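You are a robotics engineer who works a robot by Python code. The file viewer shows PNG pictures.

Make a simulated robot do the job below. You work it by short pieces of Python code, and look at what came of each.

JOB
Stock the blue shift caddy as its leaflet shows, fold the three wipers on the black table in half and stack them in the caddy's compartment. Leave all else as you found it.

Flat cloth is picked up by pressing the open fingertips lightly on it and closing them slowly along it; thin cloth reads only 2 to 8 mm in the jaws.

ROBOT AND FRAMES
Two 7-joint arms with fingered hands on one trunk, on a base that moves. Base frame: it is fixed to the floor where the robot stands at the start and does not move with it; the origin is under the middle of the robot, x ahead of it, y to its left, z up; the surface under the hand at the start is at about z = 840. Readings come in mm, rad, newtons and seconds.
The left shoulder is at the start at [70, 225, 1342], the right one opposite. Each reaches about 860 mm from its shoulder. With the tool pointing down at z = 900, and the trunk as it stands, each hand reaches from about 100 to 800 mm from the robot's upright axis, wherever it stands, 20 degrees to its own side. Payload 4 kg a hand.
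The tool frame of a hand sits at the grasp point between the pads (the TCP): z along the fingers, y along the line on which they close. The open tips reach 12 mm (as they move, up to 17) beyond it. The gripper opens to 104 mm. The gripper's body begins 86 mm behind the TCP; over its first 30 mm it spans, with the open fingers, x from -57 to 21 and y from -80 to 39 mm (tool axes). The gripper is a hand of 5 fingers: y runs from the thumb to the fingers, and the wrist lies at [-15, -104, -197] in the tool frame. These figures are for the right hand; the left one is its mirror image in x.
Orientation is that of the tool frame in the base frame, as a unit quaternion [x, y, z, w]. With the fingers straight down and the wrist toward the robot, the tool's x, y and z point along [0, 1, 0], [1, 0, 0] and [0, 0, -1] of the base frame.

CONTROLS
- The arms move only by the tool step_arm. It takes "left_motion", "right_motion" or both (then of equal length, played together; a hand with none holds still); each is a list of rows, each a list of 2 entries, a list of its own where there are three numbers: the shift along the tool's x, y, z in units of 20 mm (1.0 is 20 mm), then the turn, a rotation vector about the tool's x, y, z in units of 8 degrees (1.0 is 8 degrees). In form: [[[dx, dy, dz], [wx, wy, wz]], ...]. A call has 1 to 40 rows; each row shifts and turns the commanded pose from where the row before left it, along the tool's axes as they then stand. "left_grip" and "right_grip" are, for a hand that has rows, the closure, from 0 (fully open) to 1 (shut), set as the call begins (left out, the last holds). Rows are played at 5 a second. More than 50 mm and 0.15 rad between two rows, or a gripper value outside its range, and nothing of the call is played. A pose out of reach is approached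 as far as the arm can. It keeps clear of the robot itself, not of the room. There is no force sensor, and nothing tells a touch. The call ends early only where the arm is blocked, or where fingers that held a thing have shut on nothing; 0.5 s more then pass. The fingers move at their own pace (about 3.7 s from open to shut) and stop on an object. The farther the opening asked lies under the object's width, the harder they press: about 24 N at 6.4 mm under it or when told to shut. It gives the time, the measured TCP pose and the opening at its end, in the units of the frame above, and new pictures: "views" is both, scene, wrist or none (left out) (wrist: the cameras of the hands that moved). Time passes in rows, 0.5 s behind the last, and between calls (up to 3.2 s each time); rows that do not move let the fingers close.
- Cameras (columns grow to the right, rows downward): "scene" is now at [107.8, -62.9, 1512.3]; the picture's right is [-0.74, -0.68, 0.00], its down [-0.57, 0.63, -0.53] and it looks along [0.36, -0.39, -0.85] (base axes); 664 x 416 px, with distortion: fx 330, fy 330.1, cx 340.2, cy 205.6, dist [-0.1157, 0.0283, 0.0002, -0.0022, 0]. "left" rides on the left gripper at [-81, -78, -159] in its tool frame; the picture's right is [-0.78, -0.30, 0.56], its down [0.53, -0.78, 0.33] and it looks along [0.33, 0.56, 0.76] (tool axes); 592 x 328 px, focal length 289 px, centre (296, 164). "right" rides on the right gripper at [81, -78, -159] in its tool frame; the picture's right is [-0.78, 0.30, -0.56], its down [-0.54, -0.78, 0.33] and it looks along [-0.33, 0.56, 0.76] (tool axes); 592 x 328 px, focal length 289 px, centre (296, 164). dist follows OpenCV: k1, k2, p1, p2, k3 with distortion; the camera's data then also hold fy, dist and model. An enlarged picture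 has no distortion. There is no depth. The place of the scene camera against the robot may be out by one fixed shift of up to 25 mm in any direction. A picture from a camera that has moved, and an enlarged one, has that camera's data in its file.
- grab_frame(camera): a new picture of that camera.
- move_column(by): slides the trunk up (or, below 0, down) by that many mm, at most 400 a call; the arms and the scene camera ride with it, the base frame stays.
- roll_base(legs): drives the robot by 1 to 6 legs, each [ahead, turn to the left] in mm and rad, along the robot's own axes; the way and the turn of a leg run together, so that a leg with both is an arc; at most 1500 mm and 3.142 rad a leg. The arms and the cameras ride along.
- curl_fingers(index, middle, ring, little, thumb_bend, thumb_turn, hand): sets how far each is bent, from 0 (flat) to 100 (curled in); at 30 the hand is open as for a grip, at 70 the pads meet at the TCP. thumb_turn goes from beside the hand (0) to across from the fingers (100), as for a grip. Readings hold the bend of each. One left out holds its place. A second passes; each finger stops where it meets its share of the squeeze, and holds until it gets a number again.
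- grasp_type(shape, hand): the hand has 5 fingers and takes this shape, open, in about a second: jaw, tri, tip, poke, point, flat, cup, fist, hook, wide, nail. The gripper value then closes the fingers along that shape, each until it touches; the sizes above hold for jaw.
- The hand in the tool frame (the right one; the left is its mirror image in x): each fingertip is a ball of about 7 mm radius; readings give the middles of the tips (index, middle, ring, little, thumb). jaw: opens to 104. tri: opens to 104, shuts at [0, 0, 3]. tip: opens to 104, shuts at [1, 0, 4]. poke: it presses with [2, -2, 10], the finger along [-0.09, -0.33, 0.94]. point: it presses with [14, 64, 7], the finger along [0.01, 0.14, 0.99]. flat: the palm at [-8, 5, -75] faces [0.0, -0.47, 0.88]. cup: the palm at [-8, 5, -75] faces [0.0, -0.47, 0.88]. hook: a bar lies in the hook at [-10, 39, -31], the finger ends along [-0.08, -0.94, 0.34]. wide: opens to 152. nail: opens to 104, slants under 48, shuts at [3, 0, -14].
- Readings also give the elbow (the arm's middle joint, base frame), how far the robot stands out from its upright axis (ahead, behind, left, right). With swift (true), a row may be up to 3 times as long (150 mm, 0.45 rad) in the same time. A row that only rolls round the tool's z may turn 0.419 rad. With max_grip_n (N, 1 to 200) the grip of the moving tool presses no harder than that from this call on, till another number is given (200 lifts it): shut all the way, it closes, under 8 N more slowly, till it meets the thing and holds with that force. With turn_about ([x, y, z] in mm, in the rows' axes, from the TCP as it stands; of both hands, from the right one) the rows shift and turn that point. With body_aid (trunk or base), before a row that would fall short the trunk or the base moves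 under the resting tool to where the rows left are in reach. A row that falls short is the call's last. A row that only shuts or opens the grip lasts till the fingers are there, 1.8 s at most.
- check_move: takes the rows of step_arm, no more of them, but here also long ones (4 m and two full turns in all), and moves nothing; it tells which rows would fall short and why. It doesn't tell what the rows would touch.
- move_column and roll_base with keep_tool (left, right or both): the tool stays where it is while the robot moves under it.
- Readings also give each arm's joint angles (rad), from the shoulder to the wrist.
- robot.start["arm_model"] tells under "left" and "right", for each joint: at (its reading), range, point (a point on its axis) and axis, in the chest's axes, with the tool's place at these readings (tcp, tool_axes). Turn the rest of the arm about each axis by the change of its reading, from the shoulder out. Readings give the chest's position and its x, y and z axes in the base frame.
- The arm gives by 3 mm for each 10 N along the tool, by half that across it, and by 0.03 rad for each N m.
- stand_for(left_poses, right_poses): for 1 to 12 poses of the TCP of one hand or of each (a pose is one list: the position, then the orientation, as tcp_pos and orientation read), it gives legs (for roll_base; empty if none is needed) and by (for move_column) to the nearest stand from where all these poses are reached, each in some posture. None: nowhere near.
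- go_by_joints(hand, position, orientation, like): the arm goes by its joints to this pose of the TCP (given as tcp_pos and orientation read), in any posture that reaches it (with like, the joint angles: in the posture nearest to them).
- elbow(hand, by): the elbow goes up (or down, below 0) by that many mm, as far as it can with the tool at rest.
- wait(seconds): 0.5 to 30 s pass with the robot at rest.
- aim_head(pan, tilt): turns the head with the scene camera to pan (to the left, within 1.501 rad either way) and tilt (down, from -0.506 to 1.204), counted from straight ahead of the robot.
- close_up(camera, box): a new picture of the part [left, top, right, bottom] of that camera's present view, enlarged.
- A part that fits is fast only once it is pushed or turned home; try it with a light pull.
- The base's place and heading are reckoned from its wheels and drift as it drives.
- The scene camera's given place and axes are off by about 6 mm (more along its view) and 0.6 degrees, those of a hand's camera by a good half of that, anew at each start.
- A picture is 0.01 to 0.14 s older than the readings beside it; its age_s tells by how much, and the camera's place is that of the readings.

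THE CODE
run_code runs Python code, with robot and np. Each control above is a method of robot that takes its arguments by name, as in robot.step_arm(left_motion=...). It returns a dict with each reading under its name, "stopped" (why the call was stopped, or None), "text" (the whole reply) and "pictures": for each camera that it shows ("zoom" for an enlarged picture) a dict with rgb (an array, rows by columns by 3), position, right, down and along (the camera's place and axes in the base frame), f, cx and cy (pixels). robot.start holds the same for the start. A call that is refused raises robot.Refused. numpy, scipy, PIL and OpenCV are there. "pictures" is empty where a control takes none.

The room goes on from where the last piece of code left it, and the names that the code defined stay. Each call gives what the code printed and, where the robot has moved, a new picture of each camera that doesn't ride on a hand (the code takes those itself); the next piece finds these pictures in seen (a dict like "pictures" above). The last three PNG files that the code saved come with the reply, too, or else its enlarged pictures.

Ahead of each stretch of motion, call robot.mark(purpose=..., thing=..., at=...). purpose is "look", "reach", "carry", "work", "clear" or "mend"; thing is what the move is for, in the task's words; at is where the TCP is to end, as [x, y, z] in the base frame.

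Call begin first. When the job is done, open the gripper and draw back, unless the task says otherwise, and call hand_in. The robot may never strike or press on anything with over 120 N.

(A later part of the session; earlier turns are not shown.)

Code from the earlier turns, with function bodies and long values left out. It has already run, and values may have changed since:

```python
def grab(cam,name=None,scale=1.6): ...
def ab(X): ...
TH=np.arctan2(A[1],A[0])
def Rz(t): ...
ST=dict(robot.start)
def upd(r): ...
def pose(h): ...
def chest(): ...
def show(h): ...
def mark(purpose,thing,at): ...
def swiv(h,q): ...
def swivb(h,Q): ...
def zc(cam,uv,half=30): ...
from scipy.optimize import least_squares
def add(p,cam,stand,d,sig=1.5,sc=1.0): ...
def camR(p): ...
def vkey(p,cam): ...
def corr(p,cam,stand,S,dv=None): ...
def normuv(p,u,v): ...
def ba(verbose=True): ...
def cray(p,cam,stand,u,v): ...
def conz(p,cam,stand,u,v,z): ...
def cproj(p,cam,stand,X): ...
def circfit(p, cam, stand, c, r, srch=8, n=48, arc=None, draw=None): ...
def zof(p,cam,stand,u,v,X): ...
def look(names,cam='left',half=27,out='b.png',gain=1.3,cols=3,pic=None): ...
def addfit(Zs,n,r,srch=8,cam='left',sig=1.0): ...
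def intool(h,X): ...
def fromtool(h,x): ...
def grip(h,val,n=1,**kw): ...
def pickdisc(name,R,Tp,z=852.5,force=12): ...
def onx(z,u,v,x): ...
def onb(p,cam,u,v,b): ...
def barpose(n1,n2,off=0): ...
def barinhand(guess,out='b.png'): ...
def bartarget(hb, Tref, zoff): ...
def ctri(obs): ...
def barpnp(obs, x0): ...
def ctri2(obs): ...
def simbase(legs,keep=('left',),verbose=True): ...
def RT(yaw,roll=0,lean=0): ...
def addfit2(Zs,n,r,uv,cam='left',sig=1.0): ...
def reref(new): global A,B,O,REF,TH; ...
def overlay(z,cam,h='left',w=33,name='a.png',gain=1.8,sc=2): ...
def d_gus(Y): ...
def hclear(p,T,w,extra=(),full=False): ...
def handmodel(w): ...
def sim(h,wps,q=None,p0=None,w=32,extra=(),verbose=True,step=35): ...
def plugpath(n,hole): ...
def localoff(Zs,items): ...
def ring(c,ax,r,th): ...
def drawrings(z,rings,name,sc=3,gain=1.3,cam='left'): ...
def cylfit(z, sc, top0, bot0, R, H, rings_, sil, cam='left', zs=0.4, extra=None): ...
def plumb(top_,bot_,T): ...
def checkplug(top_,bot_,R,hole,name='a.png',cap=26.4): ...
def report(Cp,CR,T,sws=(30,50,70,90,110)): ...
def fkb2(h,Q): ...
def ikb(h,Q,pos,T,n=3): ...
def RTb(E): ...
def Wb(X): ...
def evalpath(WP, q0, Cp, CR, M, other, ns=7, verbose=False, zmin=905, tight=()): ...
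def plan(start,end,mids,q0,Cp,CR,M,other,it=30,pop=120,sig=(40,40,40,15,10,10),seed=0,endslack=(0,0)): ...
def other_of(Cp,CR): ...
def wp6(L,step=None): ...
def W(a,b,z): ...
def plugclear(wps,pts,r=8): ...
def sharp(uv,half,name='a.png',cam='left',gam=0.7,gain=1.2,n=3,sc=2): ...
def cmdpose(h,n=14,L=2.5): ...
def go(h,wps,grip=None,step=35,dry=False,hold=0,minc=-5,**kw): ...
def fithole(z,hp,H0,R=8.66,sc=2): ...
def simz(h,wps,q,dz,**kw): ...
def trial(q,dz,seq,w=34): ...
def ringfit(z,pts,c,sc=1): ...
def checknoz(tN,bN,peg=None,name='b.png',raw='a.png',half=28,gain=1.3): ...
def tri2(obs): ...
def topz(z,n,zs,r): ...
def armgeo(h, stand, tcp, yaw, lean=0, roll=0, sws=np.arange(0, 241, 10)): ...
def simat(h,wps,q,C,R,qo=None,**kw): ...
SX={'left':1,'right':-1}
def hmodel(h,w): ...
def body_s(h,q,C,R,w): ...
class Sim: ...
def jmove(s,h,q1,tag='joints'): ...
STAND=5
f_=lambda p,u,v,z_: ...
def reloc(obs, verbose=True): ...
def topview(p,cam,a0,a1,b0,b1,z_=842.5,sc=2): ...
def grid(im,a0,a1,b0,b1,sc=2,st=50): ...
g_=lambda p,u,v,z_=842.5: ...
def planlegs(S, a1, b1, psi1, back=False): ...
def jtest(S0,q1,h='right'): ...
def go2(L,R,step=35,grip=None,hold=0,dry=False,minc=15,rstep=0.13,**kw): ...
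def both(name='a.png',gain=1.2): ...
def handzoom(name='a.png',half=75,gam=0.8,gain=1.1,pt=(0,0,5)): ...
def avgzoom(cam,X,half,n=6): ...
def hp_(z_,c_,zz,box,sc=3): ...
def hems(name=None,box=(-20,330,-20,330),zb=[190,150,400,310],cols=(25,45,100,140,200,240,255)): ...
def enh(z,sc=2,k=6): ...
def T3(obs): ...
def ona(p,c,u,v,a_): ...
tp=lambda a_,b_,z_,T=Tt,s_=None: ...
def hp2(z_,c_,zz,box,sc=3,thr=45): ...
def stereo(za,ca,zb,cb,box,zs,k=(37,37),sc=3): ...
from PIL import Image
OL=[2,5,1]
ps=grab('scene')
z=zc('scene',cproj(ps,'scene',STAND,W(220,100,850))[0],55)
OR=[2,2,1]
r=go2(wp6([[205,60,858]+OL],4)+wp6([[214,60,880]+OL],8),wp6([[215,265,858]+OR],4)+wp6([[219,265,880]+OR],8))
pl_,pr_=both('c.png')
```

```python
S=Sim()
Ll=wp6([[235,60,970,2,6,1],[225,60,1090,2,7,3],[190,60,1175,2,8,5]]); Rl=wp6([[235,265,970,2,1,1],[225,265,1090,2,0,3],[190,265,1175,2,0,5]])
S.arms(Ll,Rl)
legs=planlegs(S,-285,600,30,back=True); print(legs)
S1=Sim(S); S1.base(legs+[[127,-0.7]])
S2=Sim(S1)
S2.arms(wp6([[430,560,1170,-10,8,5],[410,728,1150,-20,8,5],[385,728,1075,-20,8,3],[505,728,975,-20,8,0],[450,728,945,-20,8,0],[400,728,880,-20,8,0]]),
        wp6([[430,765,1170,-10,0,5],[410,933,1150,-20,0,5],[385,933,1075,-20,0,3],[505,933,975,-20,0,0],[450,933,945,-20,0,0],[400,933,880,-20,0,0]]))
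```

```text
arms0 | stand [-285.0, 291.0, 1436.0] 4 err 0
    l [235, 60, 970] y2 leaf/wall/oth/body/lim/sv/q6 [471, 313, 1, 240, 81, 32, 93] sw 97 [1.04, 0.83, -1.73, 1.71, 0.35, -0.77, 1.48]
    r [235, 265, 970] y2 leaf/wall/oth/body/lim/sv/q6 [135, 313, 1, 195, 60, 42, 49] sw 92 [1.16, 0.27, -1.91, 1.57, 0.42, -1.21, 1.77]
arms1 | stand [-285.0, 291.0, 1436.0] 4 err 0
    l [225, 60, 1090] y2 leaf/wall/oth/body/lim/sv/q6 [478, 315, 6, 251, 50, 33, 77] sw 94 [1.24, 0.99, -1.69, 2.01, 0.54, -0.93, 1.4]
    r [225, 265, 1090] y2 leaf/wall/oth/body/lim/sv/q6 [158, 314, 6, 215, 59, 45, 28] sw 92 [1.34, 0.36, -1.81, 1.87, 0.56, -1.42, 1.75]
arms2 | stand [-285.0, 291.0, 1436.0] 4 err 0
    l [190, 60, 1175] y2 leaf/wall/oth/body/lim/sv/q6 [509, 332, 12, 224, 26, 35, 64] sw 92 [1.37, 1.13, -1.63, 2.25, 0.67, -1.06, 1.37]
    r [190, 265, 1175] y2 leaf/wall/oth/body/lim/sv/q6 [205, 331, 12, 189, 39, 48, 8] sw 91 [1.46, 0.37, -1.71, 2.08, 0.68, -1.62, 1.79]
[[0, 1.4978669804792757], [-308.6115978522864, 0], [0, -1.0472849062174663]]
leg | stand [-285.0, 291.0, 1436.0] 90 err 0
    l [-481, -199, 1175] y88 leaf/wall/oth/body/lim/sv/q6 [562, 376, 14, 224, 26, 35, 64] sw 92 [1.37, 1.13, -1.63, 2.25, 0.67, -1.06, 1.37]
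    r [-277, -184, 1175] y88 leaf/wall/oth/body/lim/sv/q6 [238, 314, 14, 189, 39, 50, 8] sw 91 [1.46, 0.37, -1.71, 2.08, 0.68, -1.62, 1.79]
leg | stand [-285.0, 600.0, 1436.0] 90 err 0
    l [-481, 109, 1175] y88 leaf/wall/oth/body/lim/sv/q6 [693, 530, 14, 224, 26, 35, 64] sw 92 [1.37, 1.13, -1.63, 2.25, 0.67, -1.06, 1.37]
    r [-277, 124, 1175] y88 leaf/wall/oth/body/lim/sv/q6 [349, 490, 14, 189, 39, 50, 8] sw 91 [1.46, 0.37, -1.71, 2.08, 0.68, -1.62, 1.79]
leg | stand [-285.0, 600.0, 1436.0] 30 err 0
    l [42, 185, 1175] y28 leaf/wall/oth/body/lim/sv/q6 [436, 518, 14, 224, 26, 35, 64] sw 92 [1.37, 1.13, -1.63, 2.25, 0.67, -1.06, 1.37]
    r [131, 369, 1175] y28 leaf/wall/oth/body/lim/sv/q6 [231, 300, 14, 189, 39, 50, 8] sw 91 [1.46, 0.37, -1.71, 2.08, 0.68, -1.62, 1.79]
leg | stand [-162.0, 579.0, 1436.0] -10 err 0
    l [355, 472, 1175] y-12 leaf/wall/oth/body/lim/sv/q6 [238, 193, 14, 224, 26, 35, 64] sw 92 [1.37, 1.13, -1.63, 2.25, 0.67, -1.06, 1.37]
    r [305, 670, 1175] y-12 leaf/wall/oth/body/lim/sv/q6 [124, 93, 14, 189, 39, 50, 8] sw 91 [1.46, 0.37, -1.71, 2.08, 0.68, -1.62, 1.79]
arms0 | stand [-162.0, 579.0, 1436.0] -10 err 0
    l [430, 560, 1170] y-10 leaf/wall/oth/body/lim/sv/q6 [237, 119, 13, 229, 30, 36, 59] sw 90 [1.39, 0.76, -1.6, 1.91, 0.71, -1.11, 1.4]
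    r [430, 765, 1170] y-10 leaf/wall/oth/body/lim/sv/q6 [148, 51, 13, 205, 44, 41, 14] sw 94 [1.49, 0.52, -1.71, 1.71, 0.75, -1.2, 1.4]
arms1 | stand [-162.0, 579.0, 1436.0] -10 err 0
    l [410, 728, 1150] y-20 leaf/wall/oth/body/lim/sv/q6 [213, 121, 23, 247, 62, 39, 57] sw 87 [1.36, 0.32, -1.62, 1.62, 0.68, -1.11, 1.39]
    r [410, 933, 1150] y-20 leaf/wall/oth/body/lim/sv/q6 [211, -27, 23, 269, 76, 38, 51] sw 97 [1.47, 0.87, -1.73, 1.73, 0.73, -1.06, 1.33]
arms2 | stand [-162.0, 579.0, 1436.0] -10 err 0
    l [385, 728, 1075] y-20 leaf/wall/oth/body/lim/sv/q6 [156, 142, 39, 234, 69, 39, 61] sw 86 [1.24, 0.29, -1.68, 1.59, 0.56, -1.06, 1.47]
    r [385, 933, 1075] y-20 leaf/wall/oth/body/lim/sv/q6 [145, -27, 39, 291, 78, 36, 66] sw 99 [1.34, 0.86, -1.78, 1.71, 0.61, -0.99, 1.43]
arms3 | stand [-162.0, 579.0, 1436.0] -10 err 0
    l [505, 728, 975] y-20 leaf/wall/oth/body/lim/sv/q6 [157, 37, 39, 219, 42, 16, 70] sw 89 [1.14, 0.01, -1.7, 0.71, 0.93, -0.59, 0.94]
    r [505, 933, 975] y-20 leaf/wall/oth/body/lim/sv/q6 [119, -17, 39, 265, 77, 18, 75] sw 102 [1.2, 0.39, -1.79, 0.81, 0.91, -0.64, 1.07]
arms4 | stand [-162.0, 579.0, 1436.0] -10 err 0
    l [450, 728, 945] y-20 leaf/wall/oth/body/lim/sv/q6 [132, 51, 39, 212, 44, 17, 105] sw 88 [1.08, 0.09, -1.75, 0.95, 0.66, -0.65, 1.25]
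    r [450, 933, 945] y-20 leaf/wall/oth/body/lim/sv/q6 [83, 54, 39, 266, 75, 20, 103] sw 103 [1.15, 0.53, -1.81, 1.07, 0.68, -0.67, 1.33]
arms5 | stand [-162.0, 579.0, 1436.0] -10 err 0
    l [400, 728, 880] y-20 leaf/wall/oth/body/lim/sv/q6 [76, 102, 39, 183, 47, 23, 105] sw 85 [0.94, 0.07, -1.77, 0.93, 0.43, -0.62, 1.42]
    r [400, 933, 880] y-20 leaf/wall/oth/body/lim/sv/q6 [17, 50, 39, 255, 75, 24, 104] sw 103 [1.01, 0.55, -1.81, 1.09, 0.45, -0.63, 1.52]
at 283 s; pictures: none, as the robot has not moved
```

```python
import time
def at_stand(S,a,b,psi):
    S=Sim(S); S.v=False; S.C=W(a,b,S.C[2]); S.R=Rz(TH+np.radians(psi)); return S
def c2path(yaw,bl=728,br=933,rl=8,rr=0):
    pts=[(400,-120,1125,3),(390,0,1120,3),(385,0,1080,3),(500,0,962,0),(455,0,935,0),(410,0,870,0)]
    return wp6([[a,bl+db,z,yaw,rl,ln] for a,db,z,ln in pts]),wp6([[a,br+db,z,yaw,rr,ln] for a,db,z,ln in pts])
def evalP(S0,P,yaw,step=45):
    S=at_stand(S0,*P); L,R=c2path(yaw); S.arms(L,R,step=step)
    ml=np.min([x[0] for x in S.log],0); mr=np.min([x[1] for x in S.log],0); return ml,mr,max(x[2] for x in S.log),swiv('right',S.q['right'])
S=Sim(); S.v=False
Ll=wp6([[235,60,970,2,6,1],[235,60,1125,2,8,5]]); Rl=wp6([[235,265,970,2,1,1],[235,265,1125,2,0,5]])
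S.arms(Ll,Rl); SL=S
t0=time.time()
for dz in (0,50,100):
    S0=Sim(SL); S0.v=False
    if dz: S0.elbow('right',dz)
    for P in [(-162,579,-10),(-162,540,-10),(-162,540,-20),(-162,500,-20),(-162,500,-30)]:
        for yaw in (-20,):
            ml,mr,e,sw=evalP(S0,P,yaw); print(dz,swiv('right',S0.q['right']),P,yaw,ml.round().astype(int).tolist(),mr.round().astype(int).tolist(),'%.0f'%e,sw)
print(time.time()-t0)
```

```text
0 92 (-162, 579, -10) -20 [79, 42, 14, 179, 40, 15, 59] [18, -31, 14, 230, 60, 18, 30] 0 106
0 92 (-162, 540, -10) -20 [73, 42, 14, 169, 21, 8, 58] [17, -3, 14, 231, 62, 15, 31] 0 109
0 92 (-162, 540, -20) -20 [90, 42, 13, 192, 49, 20, 52] [42, 14, 13, 170, 0, 1, -31] 1220 145
0 92 (-162, 500, -20) -20 [86, 42, 12, 180, 42, 15, 51] [9, 45, 12, 228, 22, 3, 35] 22 113
0 92 (-162, 500, -30) -20 [100, 42, 9, 206, 47, 24, 46] [-9, 72, 9, 192, 16, 1, 40] 72 111
50 104 (-162, 579, -10) -20 [79, 42, 14, 179, 40, 15, 59] [29, -24, 14, 233, 46, 15, 40] 0 118
50 104 (-162, 540, -10) -20 [73, 42, 14, 169, 21, 8, 58] [28, 4, 14, 234, 42, 12, 41] 0 121
50 104 (-162, 540, -20) -20 [90, 42, 13, 192, 49, 20, 52] [42, 20, 13, 180, 0, 3, -31] 1278 145
50 104 (-162, 500, -20) -20 [86, 42, 12, 180, 42, 15, 51] [14, 51, 12, 230, 23, 4, 45] 19 124
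50 104 (-162, 500, -30) -20 [100, 42, 9, 206, 47, 24, 46] [-9, 77, 9, 192, 16, 1, 50] 72 112
100 116 (-162, 579, -10) -20 [79, 42, 14, 179, 40, 15, 59] [39, -7, 14, 234, 21, 13, 52] 0 130
100 116 (-162, 540, -10) -20 [73, 42, 14, 169, 21, 8, 58] [37, 19, 14, 235, 14, 10, 53] 0 133
100 116 (-162, 540, -20) -20 [90, 42, 13, 192, 49, 20, 52] [42, 36, 13, 216, 0, 2, -30] 1025 145
100 116 (-162, 500, -20) -20 [86, 42, 7, 180, 42, 15, 51] [53, 52, 7, 215, 0, 3, -31] 1052 146
100 116 (-162, 500, -30) -20 [100, 42, 9, 206, 47, 24, 46] [-10, 90, 9, 191, 15, 1, 62] 70 112
2.4009251594543457
at 283 s; pictures: none, as the robot has not moved
```

```python
def c2path(x,bl=717.5,br=922.5,rl=8,rr=0):
    y1,y2,y3,l1,l2,l3=x
    pts=[(400,-120,1122,(y1+0)/1.3,l1),(392,0,1115,y1,l1),(388,0,1080,y1,l1),(500,0,962,y2,l2),(455,0,935,(y2+y3)/2,(l2+l3)/2),(410,0,870,y3,l3)]
    return wp6([[a,bl+db,z,y,rl,ln] for a,db,z,y,ln in pts]),wp6([[a,br+db,z,y,rr,ln] for a,db,z,y,ln in pts])
S0s={}
for dz in (0,30,60,90,120):
    S0=Sim(SL); S0.v=False
    if dz: S0.elbow('right',dz)
    S0s[dz]=S0; print(dz,swiv('right',S0.q['right']))
def ev(v,dzs=(30,60),ret=False):
    out=[]
    for dz in dzs:
        S=at_stand(S0s[dz],-162,v[0],v[1]); L,R=c2path(v[2:]); S.arms(L,R,step=60)
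        ml=np.min([x[0] for x in S.log],0); mr=np.min([x[1] for x in S.log],0); e=max(x[2] for x in S.log); out.append((ml,mr,e))
    ml=np.min([o[0] for o in out],0); mr=np.min([o[1] for o in out],0); e=max(o[2] for o in out); m=np.minimum(ml,mr)
    sc=min(m[0],m[1])-3*max(0,20-m[4])-4*max(0,16-m[5])-2*max(0,15-m[6])-e-2*max(0,5-m[2])-0.15*np.abs(v[2:5]).max()-0.1*np.abs(v[5:]).max()
    return (sc,ml,mr,e) if ret else sc
rng=np.random.default_rng(0); best=np.array([530,-13,-20,-20,-20,0,12,-5.]); sb=ev(best); t0=time.time(); sg=np.array([12,3,5,5,5,4,4,4.]); n=0
while time.time()-t0<50:
    v=best+sg*rng.normal(size=8)*(rng.random(8)<0.5); v[2:5]=np.clip(v[2:5],-28,10); v[5:]=np.clip(v[5:],-14,22); s_=ev(v); n+=1
    if s_>sb: best,sb=v,s_
print(n,best.round(1),ev(best,ret=True))
```

```text
0 92
30 99
60 107
90 113
120 123
464 [542.9 -13.  -26.  -23.1 -23.3 -14.   22.   -2.4] (np.float64(20.570649078683694), array([ 94.7,  56.3,  14.2, 185. ,  40.5,  16.8,  59.7]), array([ 27. ,  26.8,  14.2, 246.6,  43. ,  16. ,  42.9]), np.float64(0.029050973341079183))
at 283 s; pictures: none, as the robot has not moved
```

```python
mark('carry','white wiper',W(235,60,1135))
r=go2(wp6([[240,59.5,970,0,6,1]],18)+wp6([[240,59,1070,0,7,2],[235,59,1135,0,7,3]],25),wp6([[240,265.5,970,0,1,1]],18)+wp6([[240,266,1070,0,0,2],[235,266,1135,0,0,3]],25),hold=2)
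print(r.get('stopped'))
pl_,pr_=both('c.png')
ps=grab('scene'); z=zc('scene',cproj(ps,'scene',STAND,W(235,160,1020))[0],110)
Image.fromarray(np.clip((z['rgb']/255)**0.8*280,0,255).astype('uint8')).resize((1328,832),Image.BICUBIC).save('b.png')
```

```text
16 rows; predicted {'left': ([472, 308, 1, 241, 48, 31, 76], 95, [1.36, 1.01, -1.69, 2.03, 0.7, -0.94, 1.29]), 'right': ([135, 308, 1, 195, 53, 42, 22], 91, [1.41, 0.36, -1.74, 1.89, 0.66, -1.48, 1.72])} err 0
left [234.8, 59.7, 1134.6] w 0.0 sw 95 [1.37, 1.01, -1.7, 2.03, 0.7, -0.94, 1.3] meas-cmd [-0.4, -0.6, -0.4] [[-6.3, -1.6, 3.4], [11.3, 2.4, 4.0], [26.8, 0.1, 0.5], [42.2, 2.4, -12.1], [0.4, -9.7, 1.6]]
right [236.0, 265.7, 1134.3] w 0.0 sw 92 [1.42, 0.36, -1.75, 1.88, 0.67, -1.47, 1.72] meas-cmd [1.0, -0.0, -0.7] [[6.7, 7.3, 5.4], [-11.9, 1.4, 3.2], [-28.1, -0.4, 1.4], [-43.0, 1.8, -11.5], [-0.9, -5.9, 3.3]]
None
at 288 s; pictures: scene, c.png, b.png
```

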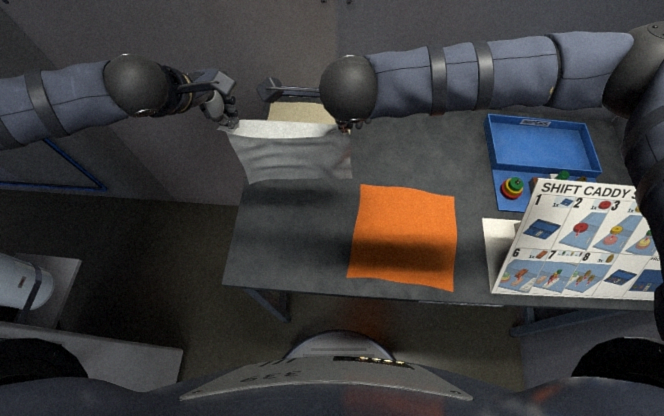

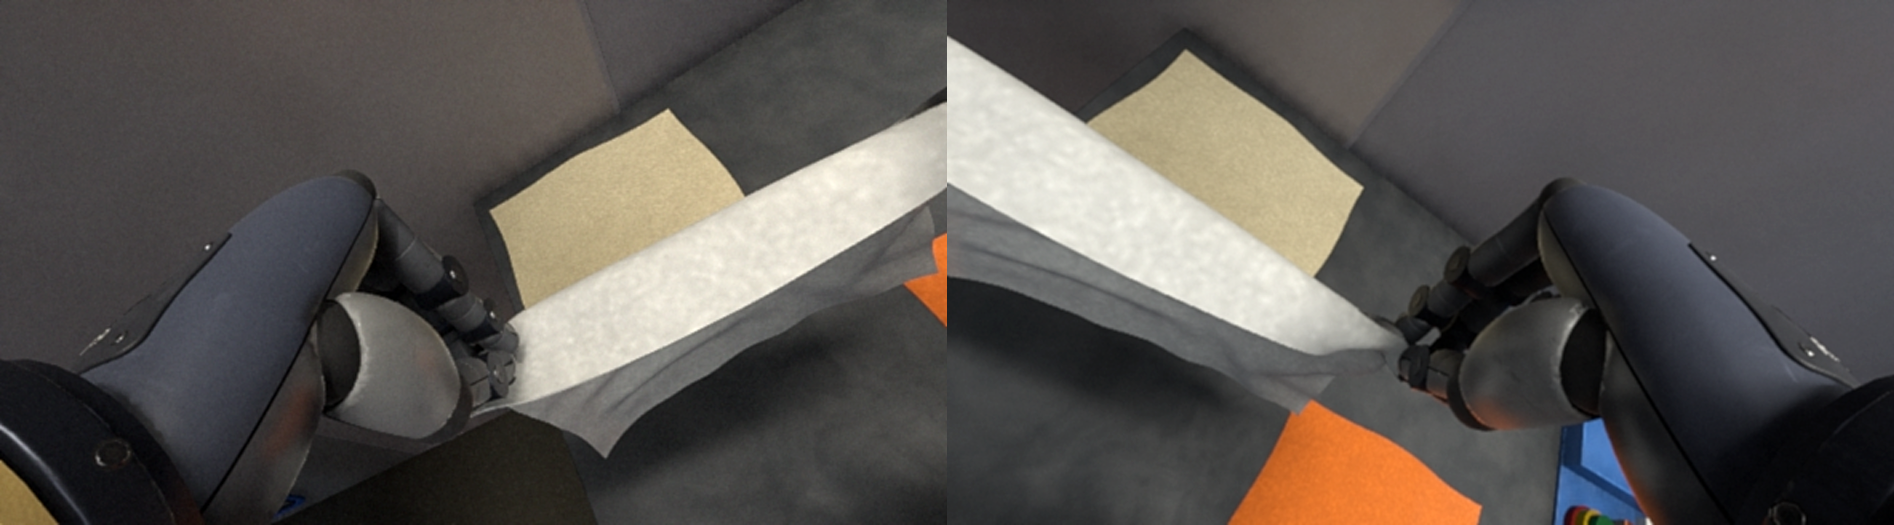

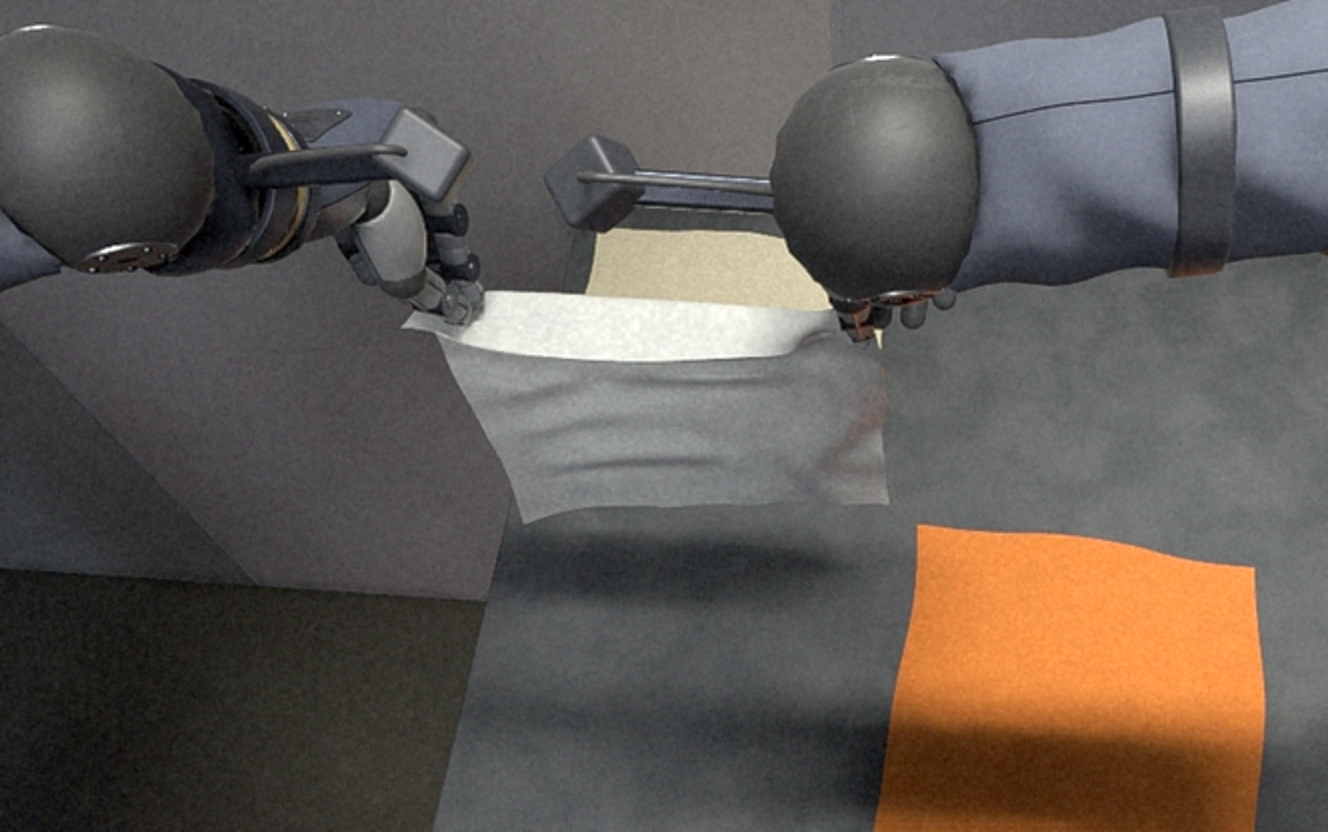

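```python
print(z['rgb'].shape)
def tri_(obs):
    M=np.zeros((3,3)); v=np.zeros(3); rays=[]
    for p,cam,u,vv in obs:
        X0=conz(p,cam,STAND,u,vv,800); X1=conz(p,cam,STAND,u,vv,1100); d=(X1-X0)/np.linalg.norm(X1-X0); Pm=np.eye(3)-np.outer(d,d); M+=Pm; v+=Pm@X0; rays.append((X0,Pm))
    X=np.linalg.solve(M,v); return ab(X).round(1),[round(float(np.linalg.norm(Pm@(X-X0))),1) for X0,Pm in rays]
k=1.6
print('BL',tri_([(z,'scene',524/2-.25,522/2-.25),(pl_,'left',607/k-.2,457/k-.2)]))
print('BR',tri_([(z,'scene',888/2-.25,503/2-.25),(pr_,'right',354/k-.2,415/k-.2)]))
print('BR3',tri_([(z,'scene',888/2-.25,503/2-.25),(pr_,'right',354/k-.2,415/k-.2),(pl_,'left',935/k-.2,272/k-.2)]))
for zz in (1115,1125): print('TL',ab(conz(z,'scene',STAND,401/2,327/2,zz)).round(1),'hem mid',ab(conz(z,'scene',STAND,640/2,361/2,zz)).round(1),'ridge',ab(conz(z,'scene',STAND,640/2,298/2,zz)).round(1))
```

```text
(415, 664, 3)
BL (array([215.2,  48.5, 932.5]), [1.1, 1.1])
BR (array([240.3, 287.3, 945.3]), [1.7, 1.7])
BR3 (array([239.2, 286.6, 945. ]), [0.5, 2.9, 2.6])
TL [ 223.1   26.4 1115. ] hem mid [ 210.   154.6 1115. ] ridge [ 251.6  148.2 1115. ]
TL [ 215.    31.8 1125. ] hem mid [ 202.3  157.3 1125. ] ridge [ 242.9  151.1 1125. ]
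at 288 s; pictures: none, as the robot has not moved
```

```python
def c2path(x,bl=714,br=920,rl=7,rr=0):
    y1,y2,y3,l1,l2,l3=x
    pts=[(400,-120,1110,(y1+0)/1.3,l1),(392,0,1098,y1,l1),(390,0,1050,y1,l1),(500,0,938,y2,l2),(460,0,920,(y2+y3)/2,(l2+l3)/2),(412,0,870,y3,l3)]
    return wp6([[a,bl+db,z,y,rl,ln] for a,db,z,y,ln in pts]),wp6([[a,br+db,z,y,rr,ln] for a,db,z,y,ln in pts])
SL=Sim(); SL.v=False
for dz in (0,30,60,90,120):
    S0=Sim(SL); S0.v=False
    if dz: S0.elbow('right',dz)
    S0s[dz]=S0
def ev(v,dzs=(45,90),ret=False):
    out=[]
    for dz in dzs:
        if dz not in S0s: S0=Sim(SL); S0.v=False; S0.elbow('right',dz); S0s[dz]=S0
        S=at_stand(S0s[dz],-162,v[0],v[1]); L,R=c2path(v[2:]); S.arms(L,R,step=60)
        ml=np.min([x[0] for x in S.log],0); mr=np.min([x[1] for x in S.log],0); e=max(x[2] for x in S.log); out.append((ml,mr,e))
    ml=np.min([o[0] for o in out],0); mr=np.min([o[1] for o in out],0); e=max(o[2] for o in out); m=np.minimum(ml,mr)
    sc=min(m[0],m[1])-3*max(0,20-m[4])-4*max(0,15-m[5])-2*max(0,15-m[6])-e-2*max(0,5-m[2])-0.3*np.abs(v[2:5]).max()-0.1*np.abs(v[5:]).max()
    return (sc,ml,mr,e) if ret else sc
best=np.array([543,-13,-22,-22,-22,-8,18,-3.]); sb=ev(best); print(ev(best,ret=True)); t0=time.time(); sg=np.array([8,2,4,4,4,4,4,4.]); n=0
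while time.time()-t0<55:
    v=best+sg*rng.normal(size=8)*(rng.random(8)<0.4); v[2:5]=np.clip(v[2:5],-28,10); v[5:]=np.clip(v[5:],-14,22); s_=ev(v); n+=1
    if s_>sb: best,sb=v,s_
print(n,best.round(1),ev(best,ret=True))
S=at_stand(S0s[90],-162,*best[:2]); S.v=True; S.arms(*c2path(best[2:]))
```

```text
(np.float64(10.838247051032171), array([ 94.9,  54.2,  12.8, 185.7,  39.9,  17.2,  60.9]), array([ 31.7,  23. ,  12.8, 243.4,  34.4,  14.1,  45.7]), np.float64(0.029090885692201487))
534 [539.9 -12.7 -28.  -28.  -25.7 -14.   14.8  -3.4] (np.float64(22.995397160626), array([ 99.3,  49.3,  14.3, 185.4,  38.1,  14.9,  63.4]), array([ 33.7,  34. ,  14.3, 244.2,  34.5,  14.8,  45.2]), np.float64(0.02903991616858921))
arms0 | stand [-162.0, 540.0, 1436.0] -13 err 0
    l [400, 594, 1110] y-22 leaf/wall/oth/body/lim/sv/q6 [214, 128, 12, 263, 52, 34, 63] sw 93 [1.41, 0.55, -1.69, 1.63, 1.12, -1.07, 1.11]
    r [400, 800, 1110] y-22 leaf/wall/oth/body/lim/sv/q6 [156, 91, 12, 236, 48, 32, 49] sw 114 [1.67, 0.46, -2.08, 1.48, 1.29, -0.99, 1.33]
arms1 | stand [-162.0, 540.0, 1436.0] -13 err 0
    l [392, 714, 1098] y-28 leaf/wall/oth/body/lim/sv/q6 [200, 129, 42, 248, 60, 32, 63] sw 91 [1.38, 0.2, -1.69, 1.32, 1.15, -1.05, 1.02]
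    r [392, 920, 1098] y-28 leaf/wall/oth/body/lim/sv/q6 [199, 42, 42, 279, 45, 29, 72] sw 115 [1.66, 0.66, -2.11, 1.41, 1.32, -0.91, 1.19]
arms2 | stand [-162.0, 540.0, 1436.0] -13 err 0
    l [390, 714, 1050] y-28 leaf/wall/oth/body/lim/sv/q6 [187, 134, 55, 241, 58, 30, 67] sw 91 [1.31, 0.18, -1.72, 1.25, 1.1, -0.98, 1.02]
    r [390, 920, 1050] y-28 leaf/wall/oth/body/lim/sv/q6 [179, 45, 55, 295, 43, 27, 81] sw 117 [1.57, 0.62, -2.13, 1.35, 1.26, -0.84, 1.22]
arms3 | stand [-162.0, 540.0, 1436.0] -13 err 0
    l [500, 714, 938] y-28 leaf/wall/oth/body/lim/sv/q6 [143, 49, 55, 200, 48, 18, 79] sw 85 [1.0, 0.07, -1.67, 0.75, 0.22, -0.37, 1.4]
    r [500, 920, 938] y-28 leaf/wall/oth/body/lim/sv/q6 [72, 58, 55, 247, 40, 21, 91] sw 119 [1.18, 0.27, -2.12, 0.76, 0.39, -0.59, 1.91]
arms4 | stand [-162.0, 540.0, 1436.0] -13 err 0
    l [460, 714, 920] y-27 leaf/wall/oth/body/lim/sv/q6 [130, 60, 55, 202, 47, 18, 122] sw 90 [1.03, 0.07, -1.78, 0.82, 0.52, -0.48, 1.27]
    r [460, 920, 920] y-27 leaf/wall/oth/body/lim/sv/q6 [70, 75, 55, 251, 41, 20, 112] sw 121 [1.21, 0.35, -2.15, 0.88, 0.61, -0.56, 1.74]
arms5 | stand [-162.0, 540.0, 1436.0] -13 err 0
    l [412, 714, 870] y-26 leaf/wall/oth/body/lim/sv/q6 [99, 93, 50, 184, 38, 15, 119] sw 90 [0.97, -0.02, -1.83, 0.71, 0.75, -0.51, 1.13]
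    r [412, 920, 870] y-26 leaf/wall/oth/body/lim/sv/q6 [41, 109, 50, 251, 37, 15, 116] sw 124 [1.16, 0.35, -2.2, 0.83, 0.85, -0.47, 1.54]
at 288 s; pictures: none, as the robot has not moved
```

```python
for P in [(540,-13),(548,-12),(555,-13)]:
  for x in [(-22,-20,-20,-10,15,-3),(-22,-15,-12,-10,15,-3),(-22,-12,-5,-10,15,-3),(-22,-12,-8,-10,15,3),(-15,-12,-8,-12,18,0)]:
    sc,ml,mr,e=ev(np.r_[P,x],dzs=(60,100),ret=True); print(P,x,ml.round().astype(int).tolist(),mr.round().astype(int).tolist(),'%.0f'%e)
```

```text
(540, -13) (-22, -20, -20, -10, 15, -3) [92, 53, 13, 183, 39, 18, 60] [35, 31, 13, 247, 28, 13, 51] 0
(540, -13) (-22, -15, -12, -10, 15, -3) [81, 55, 13, 177, 37, 20, 60] [38, 31, 13, 247, 14, 9, 51] 0
(540, -13) (-22, -12, -5, -10, 15, -3) [71, 55, 13, 172, 34, 21, 60] [46, 31, 13, 247, 0, 5, 51] 3
(540, -13) (-22, -12, -8, -10, 15, 3) [62, 55, 13, 169, 37, 25, 60] [14, 31, 13, 247, 33, 16, 51] 0
(540, -13) (-15, -12, -8, -12, 18, 0) [69, 58, 11, 174, 36, 23, 54] [27, 31, 11, 247, 27, 12, 53] 0
(548, -12) (-22, -20, -20, -10, 15, -3) [91, 53, 13, 183, 39, 18, 61] [36, 23, 13, 246, 29, 14, 50] 0
(548, -12) (-22, -15, -12, -10, 15, -3) [80, 55, 13, 177, 37, 21, 61] [39, 23, 13, 246, 18, 11, 50] 0
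(548, -12) (-22, -12, -5, -10, 15, -3) [70, 55, 13, 172, 34, 22, 61] [45, 23, 13, 246, 3, 8, 50] 0
(548, -12) (-22, -12, -8, -10, 15, 3) [62, 55, 13, 169, 38, 25, 61] [15, 23, 13, 246, 32, 17, 50] 0
(548, -12) (-15, -12, -8, -12, 18, 0) [69, 58, 12, 173, 36, 23, 55] [28, 24, 12, 247, 30, 14, 53] 0
(555, -13) (-22, -20, -20, -10, 15, -3) [94, 53, 13, 188, 44, 19, 61] [35, 20, 13, 246, 30, 14, 50] 0
(555, -13) (-22, -15, -12, -10, 15, -3) [83, 55, 13, 181, 42, 22, 61] [38, 20, 13, 246, 18, 10, 50] 0
(555, -13) (-22, -12, -5, -10, 15, -3) [74, 55, 13, 176, 40, 24, 61] [44, 20, 13, 246, 2, 7, 50] 0
(555, -13) (-22, -12, -8, -10, 15, 3) [64, 55, 13, 173, 43, 27, 61] [14, 20, 13, 246, 33, 17, 50] 0
(555, -13) (-15, -12, -8, -12, 18, 0) [71, 58, 11, 178, 42, 25, 55] [27, 20, 11, 245, 29, 13, 53] 0
at 288 s; pictures: none, as the robot has not moved
```

```python
legs=[[-150,np.radians(76)],[-190,0],[0,np.radians(-53)]]
S=Sim(); S.elbow('right',90); S.base(legs+[[266,np.radians(-40)]])
print(ab([0,0,0]))
```

```text
elbow | stand [-285.0, 291.0, 1436.0] 4 err 0
    l [234, 60, 1134] y0 leaf/wall/oth/body/lim/sv/q6 [520, 315, 12, 260, 48, 34, 76] sw 95 [1.37, 1.01, -1.7, 2.03, 0.7, -0.94, 1.3]
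    r [236, 266, 1134] y0 leaf/wall/oth/body/lim/sv/q6 [235, 313, 12, 226, 49, 42, 26] sw 113 [1.71, 0.26, -2.07, 1.88, 0.83, -1.26, 1.95]
leg | stand [-388.0, 385.0, 1436.0] 80 err 0
    l [-487, -175, 1134] y76 leaf/wall/oth/body/lim/sv/q6 [543, 336, 12, 260, 48, 34, 76] sw 95 [1.37, 1.01, -1.7, 2.03, 0.7, -0.94, 1.3]
    r [-287, -127, 1134] y76 leaf/wall/oth/body/lim/sv/q6 [314, 321, 12, 228, 49, 42, 44] sw 113 [1.71, 0.26, -2.07, 1.88, 0.83, -1.26, 1.95]
leg | stand [-420.0, 572.0, 1436.0] 80 err 0
    l [-520, 13, 1134] y76 leaf/wall/oth/body/lim/sv/q6 [805, 595, 12, 260, 48, 34, 76] sw 95 [1.37, 1.01, -1.7, 2.03, 0.7, -0.94, 1.3]
    r [-319, 61, 1134] y76 leaf/wall/oth/body/lim/sv/q6 [428, 518, 12, 228, 49, 42, 44] sw 113 [1.71, 0.26, -2.07, 1.88, 0.83, -1.26, 1.95]
leg | stand [-420.0, 572.0, 1436.0] 27 err 0
    l [-33, 156, 1134] y23 leaf/wall/oth/body/lim/sv/q6 [479, 590, 12, 260, 48, 34, 76] sw 95 [1.37, 1.01, -1.7, 2.03, 0.7, -0.94, 1.3]
    r [49, 345, 1134] y23 leaf/wall/oth/body/lim/sv/q6 [259, 320, 12, 228, 49, 42, 44] sw 113 [1.71, 0.26, -2.07, 1.88, 0.83, -1.26, 1.95]
leg | stand [-162.0, 540.0, 1436.0] -13 err 0
    l [402, 470, 1134] y-17 leaf/wall/oth/body/lim/sv/q6 [246, 143, 12, 260, 48, 34, 76] sw 95 [1.37, 1.01, -1.7, 2.03, 0.7, -0.94, 1.3]
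    r [344, 668, 1134] y-17 leaf/wall/oth/body/lim/sv/q6 [116, 147, 12, 228, 49, 42, 44] sw 113 [1.71, 0.26, -2.07, 1.88, 0.83, -1.26, 1.95]
[-271.   634.1    0. ]
at 288 s; pictures: none, as the robot has not moved
```

```python
mark('carry','white wiper',W(49,345,1134))
r=upd(robot.elbow(hand='right',by=90)); print(r.get('stopped')); show('right'); print(swiv('right',np.array(ST['right_joint angles'])))
r=upd(robot.roll_base(legs=[[float(d),float(t)] for d,t in legs])); print(r.get('stopped'))
CMD={'left':None,'right':None}
print(ab(chest()[0]).round(1),np.degrees(np.arctan2(chest()[1][1,0],chest()[1][0,0])-TH))
Zs=look(['cBL','cBR','lfTL','tFL','tBL','bFR','bNR','bFL','oFL','oNL','oNR'],cam='scene',half=20,cols=3)
```

```text
None
right abz [ 235.9  264.9 1134.6] yaw 0.1 tilt 2.7 w 0.0 q [1.7, 0.27, -2.06, 1.88, 0.83, -1.27, 1.94] ((300, 'fore'), (311, 'fing'), array([ 127.,  556., 1468.])) chest z 1435.1
112
None
[-428.3  568.2 1435.2] 24.266279696906096
at 298 s; pictures: scene, b.png
```

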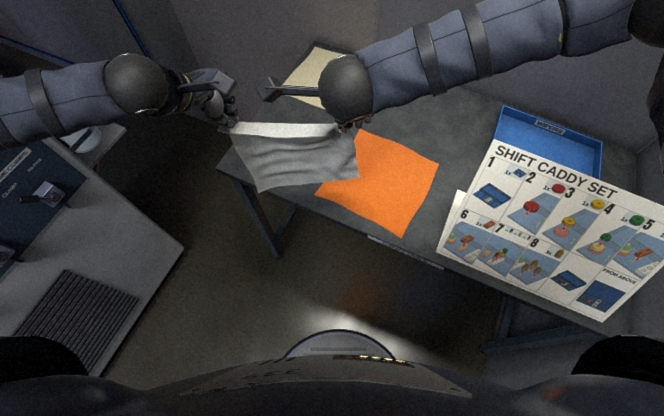

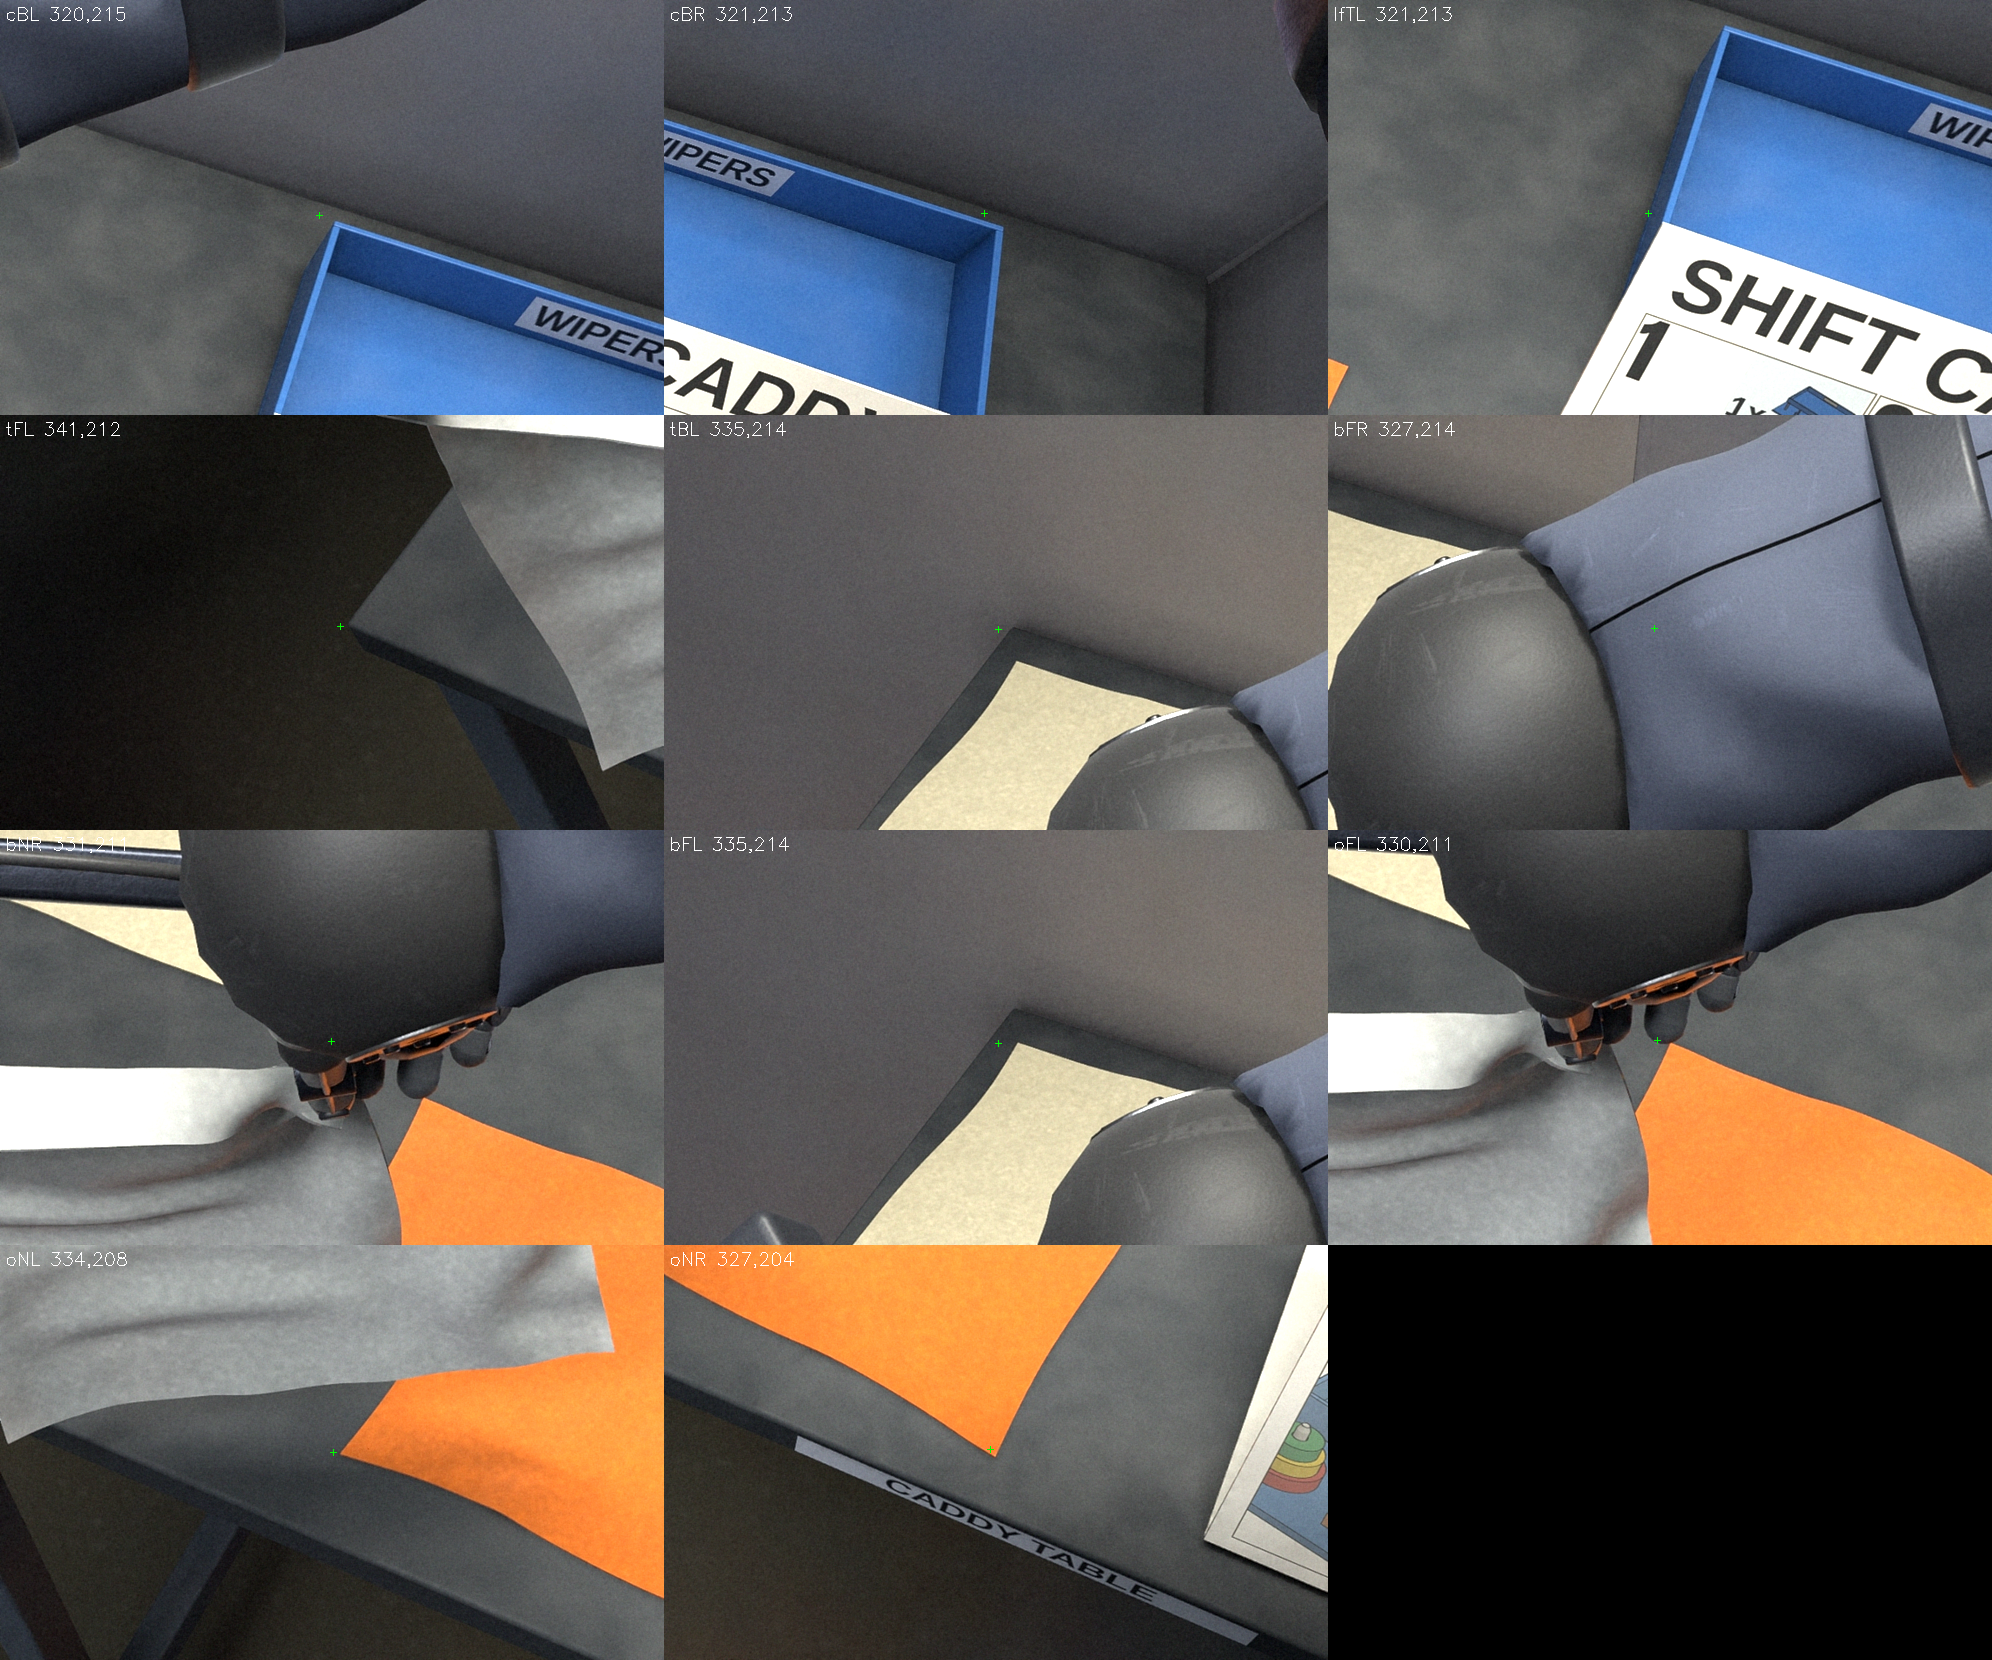

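```python
def rl(L): reloc([(Zs[n],'scene',n,u%664,v%415) for n,u,v in L])
rl([('cBL',335,222),('cBR',1003,228),('lfTL',1662.5,222),('tFL',349,624),('bFL',1017,1042),('oFL',1670,1043),('oNL',340.5,1454),('oNR',996,1456.5)])
def where():
    C,R=chest(); w=ab(C); ps=np.degrees(np.arctan2(R[1,0],R[0,0])-TH); print('stand',w.round(1),'%.1f'%ps); return w,ps
w,psi=where()
def arc_to(a1,b1,psi1):
    w,psi=where()
    def end(x):
        t0,L,t=x; th=np.radians(psi)+t0; s=np.linspace(0,1,41); s=(s[1:]+s[:-1])/2
        return np.array([w[0]+L*np.cos(th+t*s).mean()-a1,w[1]-L*np.sin(th+t*s).mean()-b1,(np.degrees(th+t)-psi1)*5])
    x=least_squares(end,[0,200,-0.5]).x; print(x.round(3)); return x
x=arc_to(-164,540,-13)
```

```text
reloc [2.5, -1.2, 12.0] res mm [0.4, 1.7, -1.0, -0.1, -0.5, 0.7, 1.2, -1.4, -0.9, 1.3, 0.2, 0.3, 0.6, -0.4, 0.2, -0.4]
stand [-426.3  570.4 1435.2] 25.0
stand [-426.3  570.4 1435.2] 25.0
[  0.  269.3  -0.7]
at 298 s; pictures: none, as the robot has not moved
```

```python
print([float('%.3f'%v) for v in x])
lg=[[float(x[1]),float(x[2])]] if abs(x[0])<0.03 else [[0,float(x[0])],[float(x[1]),float(x[2])]]
if abs(x[0])<0.03: lg=[[float(x[1]),float(x[2]+x[0])]]
S=Sim(); S.base(lg)
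mark('carry','white wiper',W(344,668,1134))
r=upd(robot.roll_base(legs=lg)); print(r.get('stopped')); where()
Zs=look(['cBL','cBR','lfTL','tFL','bFR','bNR','bFL','oFL','oNL','oNR'],cam='scene',half=20,cols=3)
```

```text
[0.022, 269.252, -0.685]
leg | stand [-163.0, 543.0, 1435.0] -13 err 0
    l [402, 475, 1134] y-17 leaf/wall/oth/body/lim/sv/q6 [243, 144, 10, 260, 48, 34, 76] sw 95 [1.37, 1.01, -1.7, 2.03, 0.7, -0.94, 1.3]
    r [343, 671, 1135] y-17 leaf/wall/oth/body/lim/sv/q6 [108, 142, 10, 228, 51, 43, 42] sw 112 [1.7, 0.26, -2.05, 1.88, 0.82, -1.28, 1.94]
None
stand [-169.   542.5 1435.1] -11.8
at 305 s; pictures: scene, b.png
```

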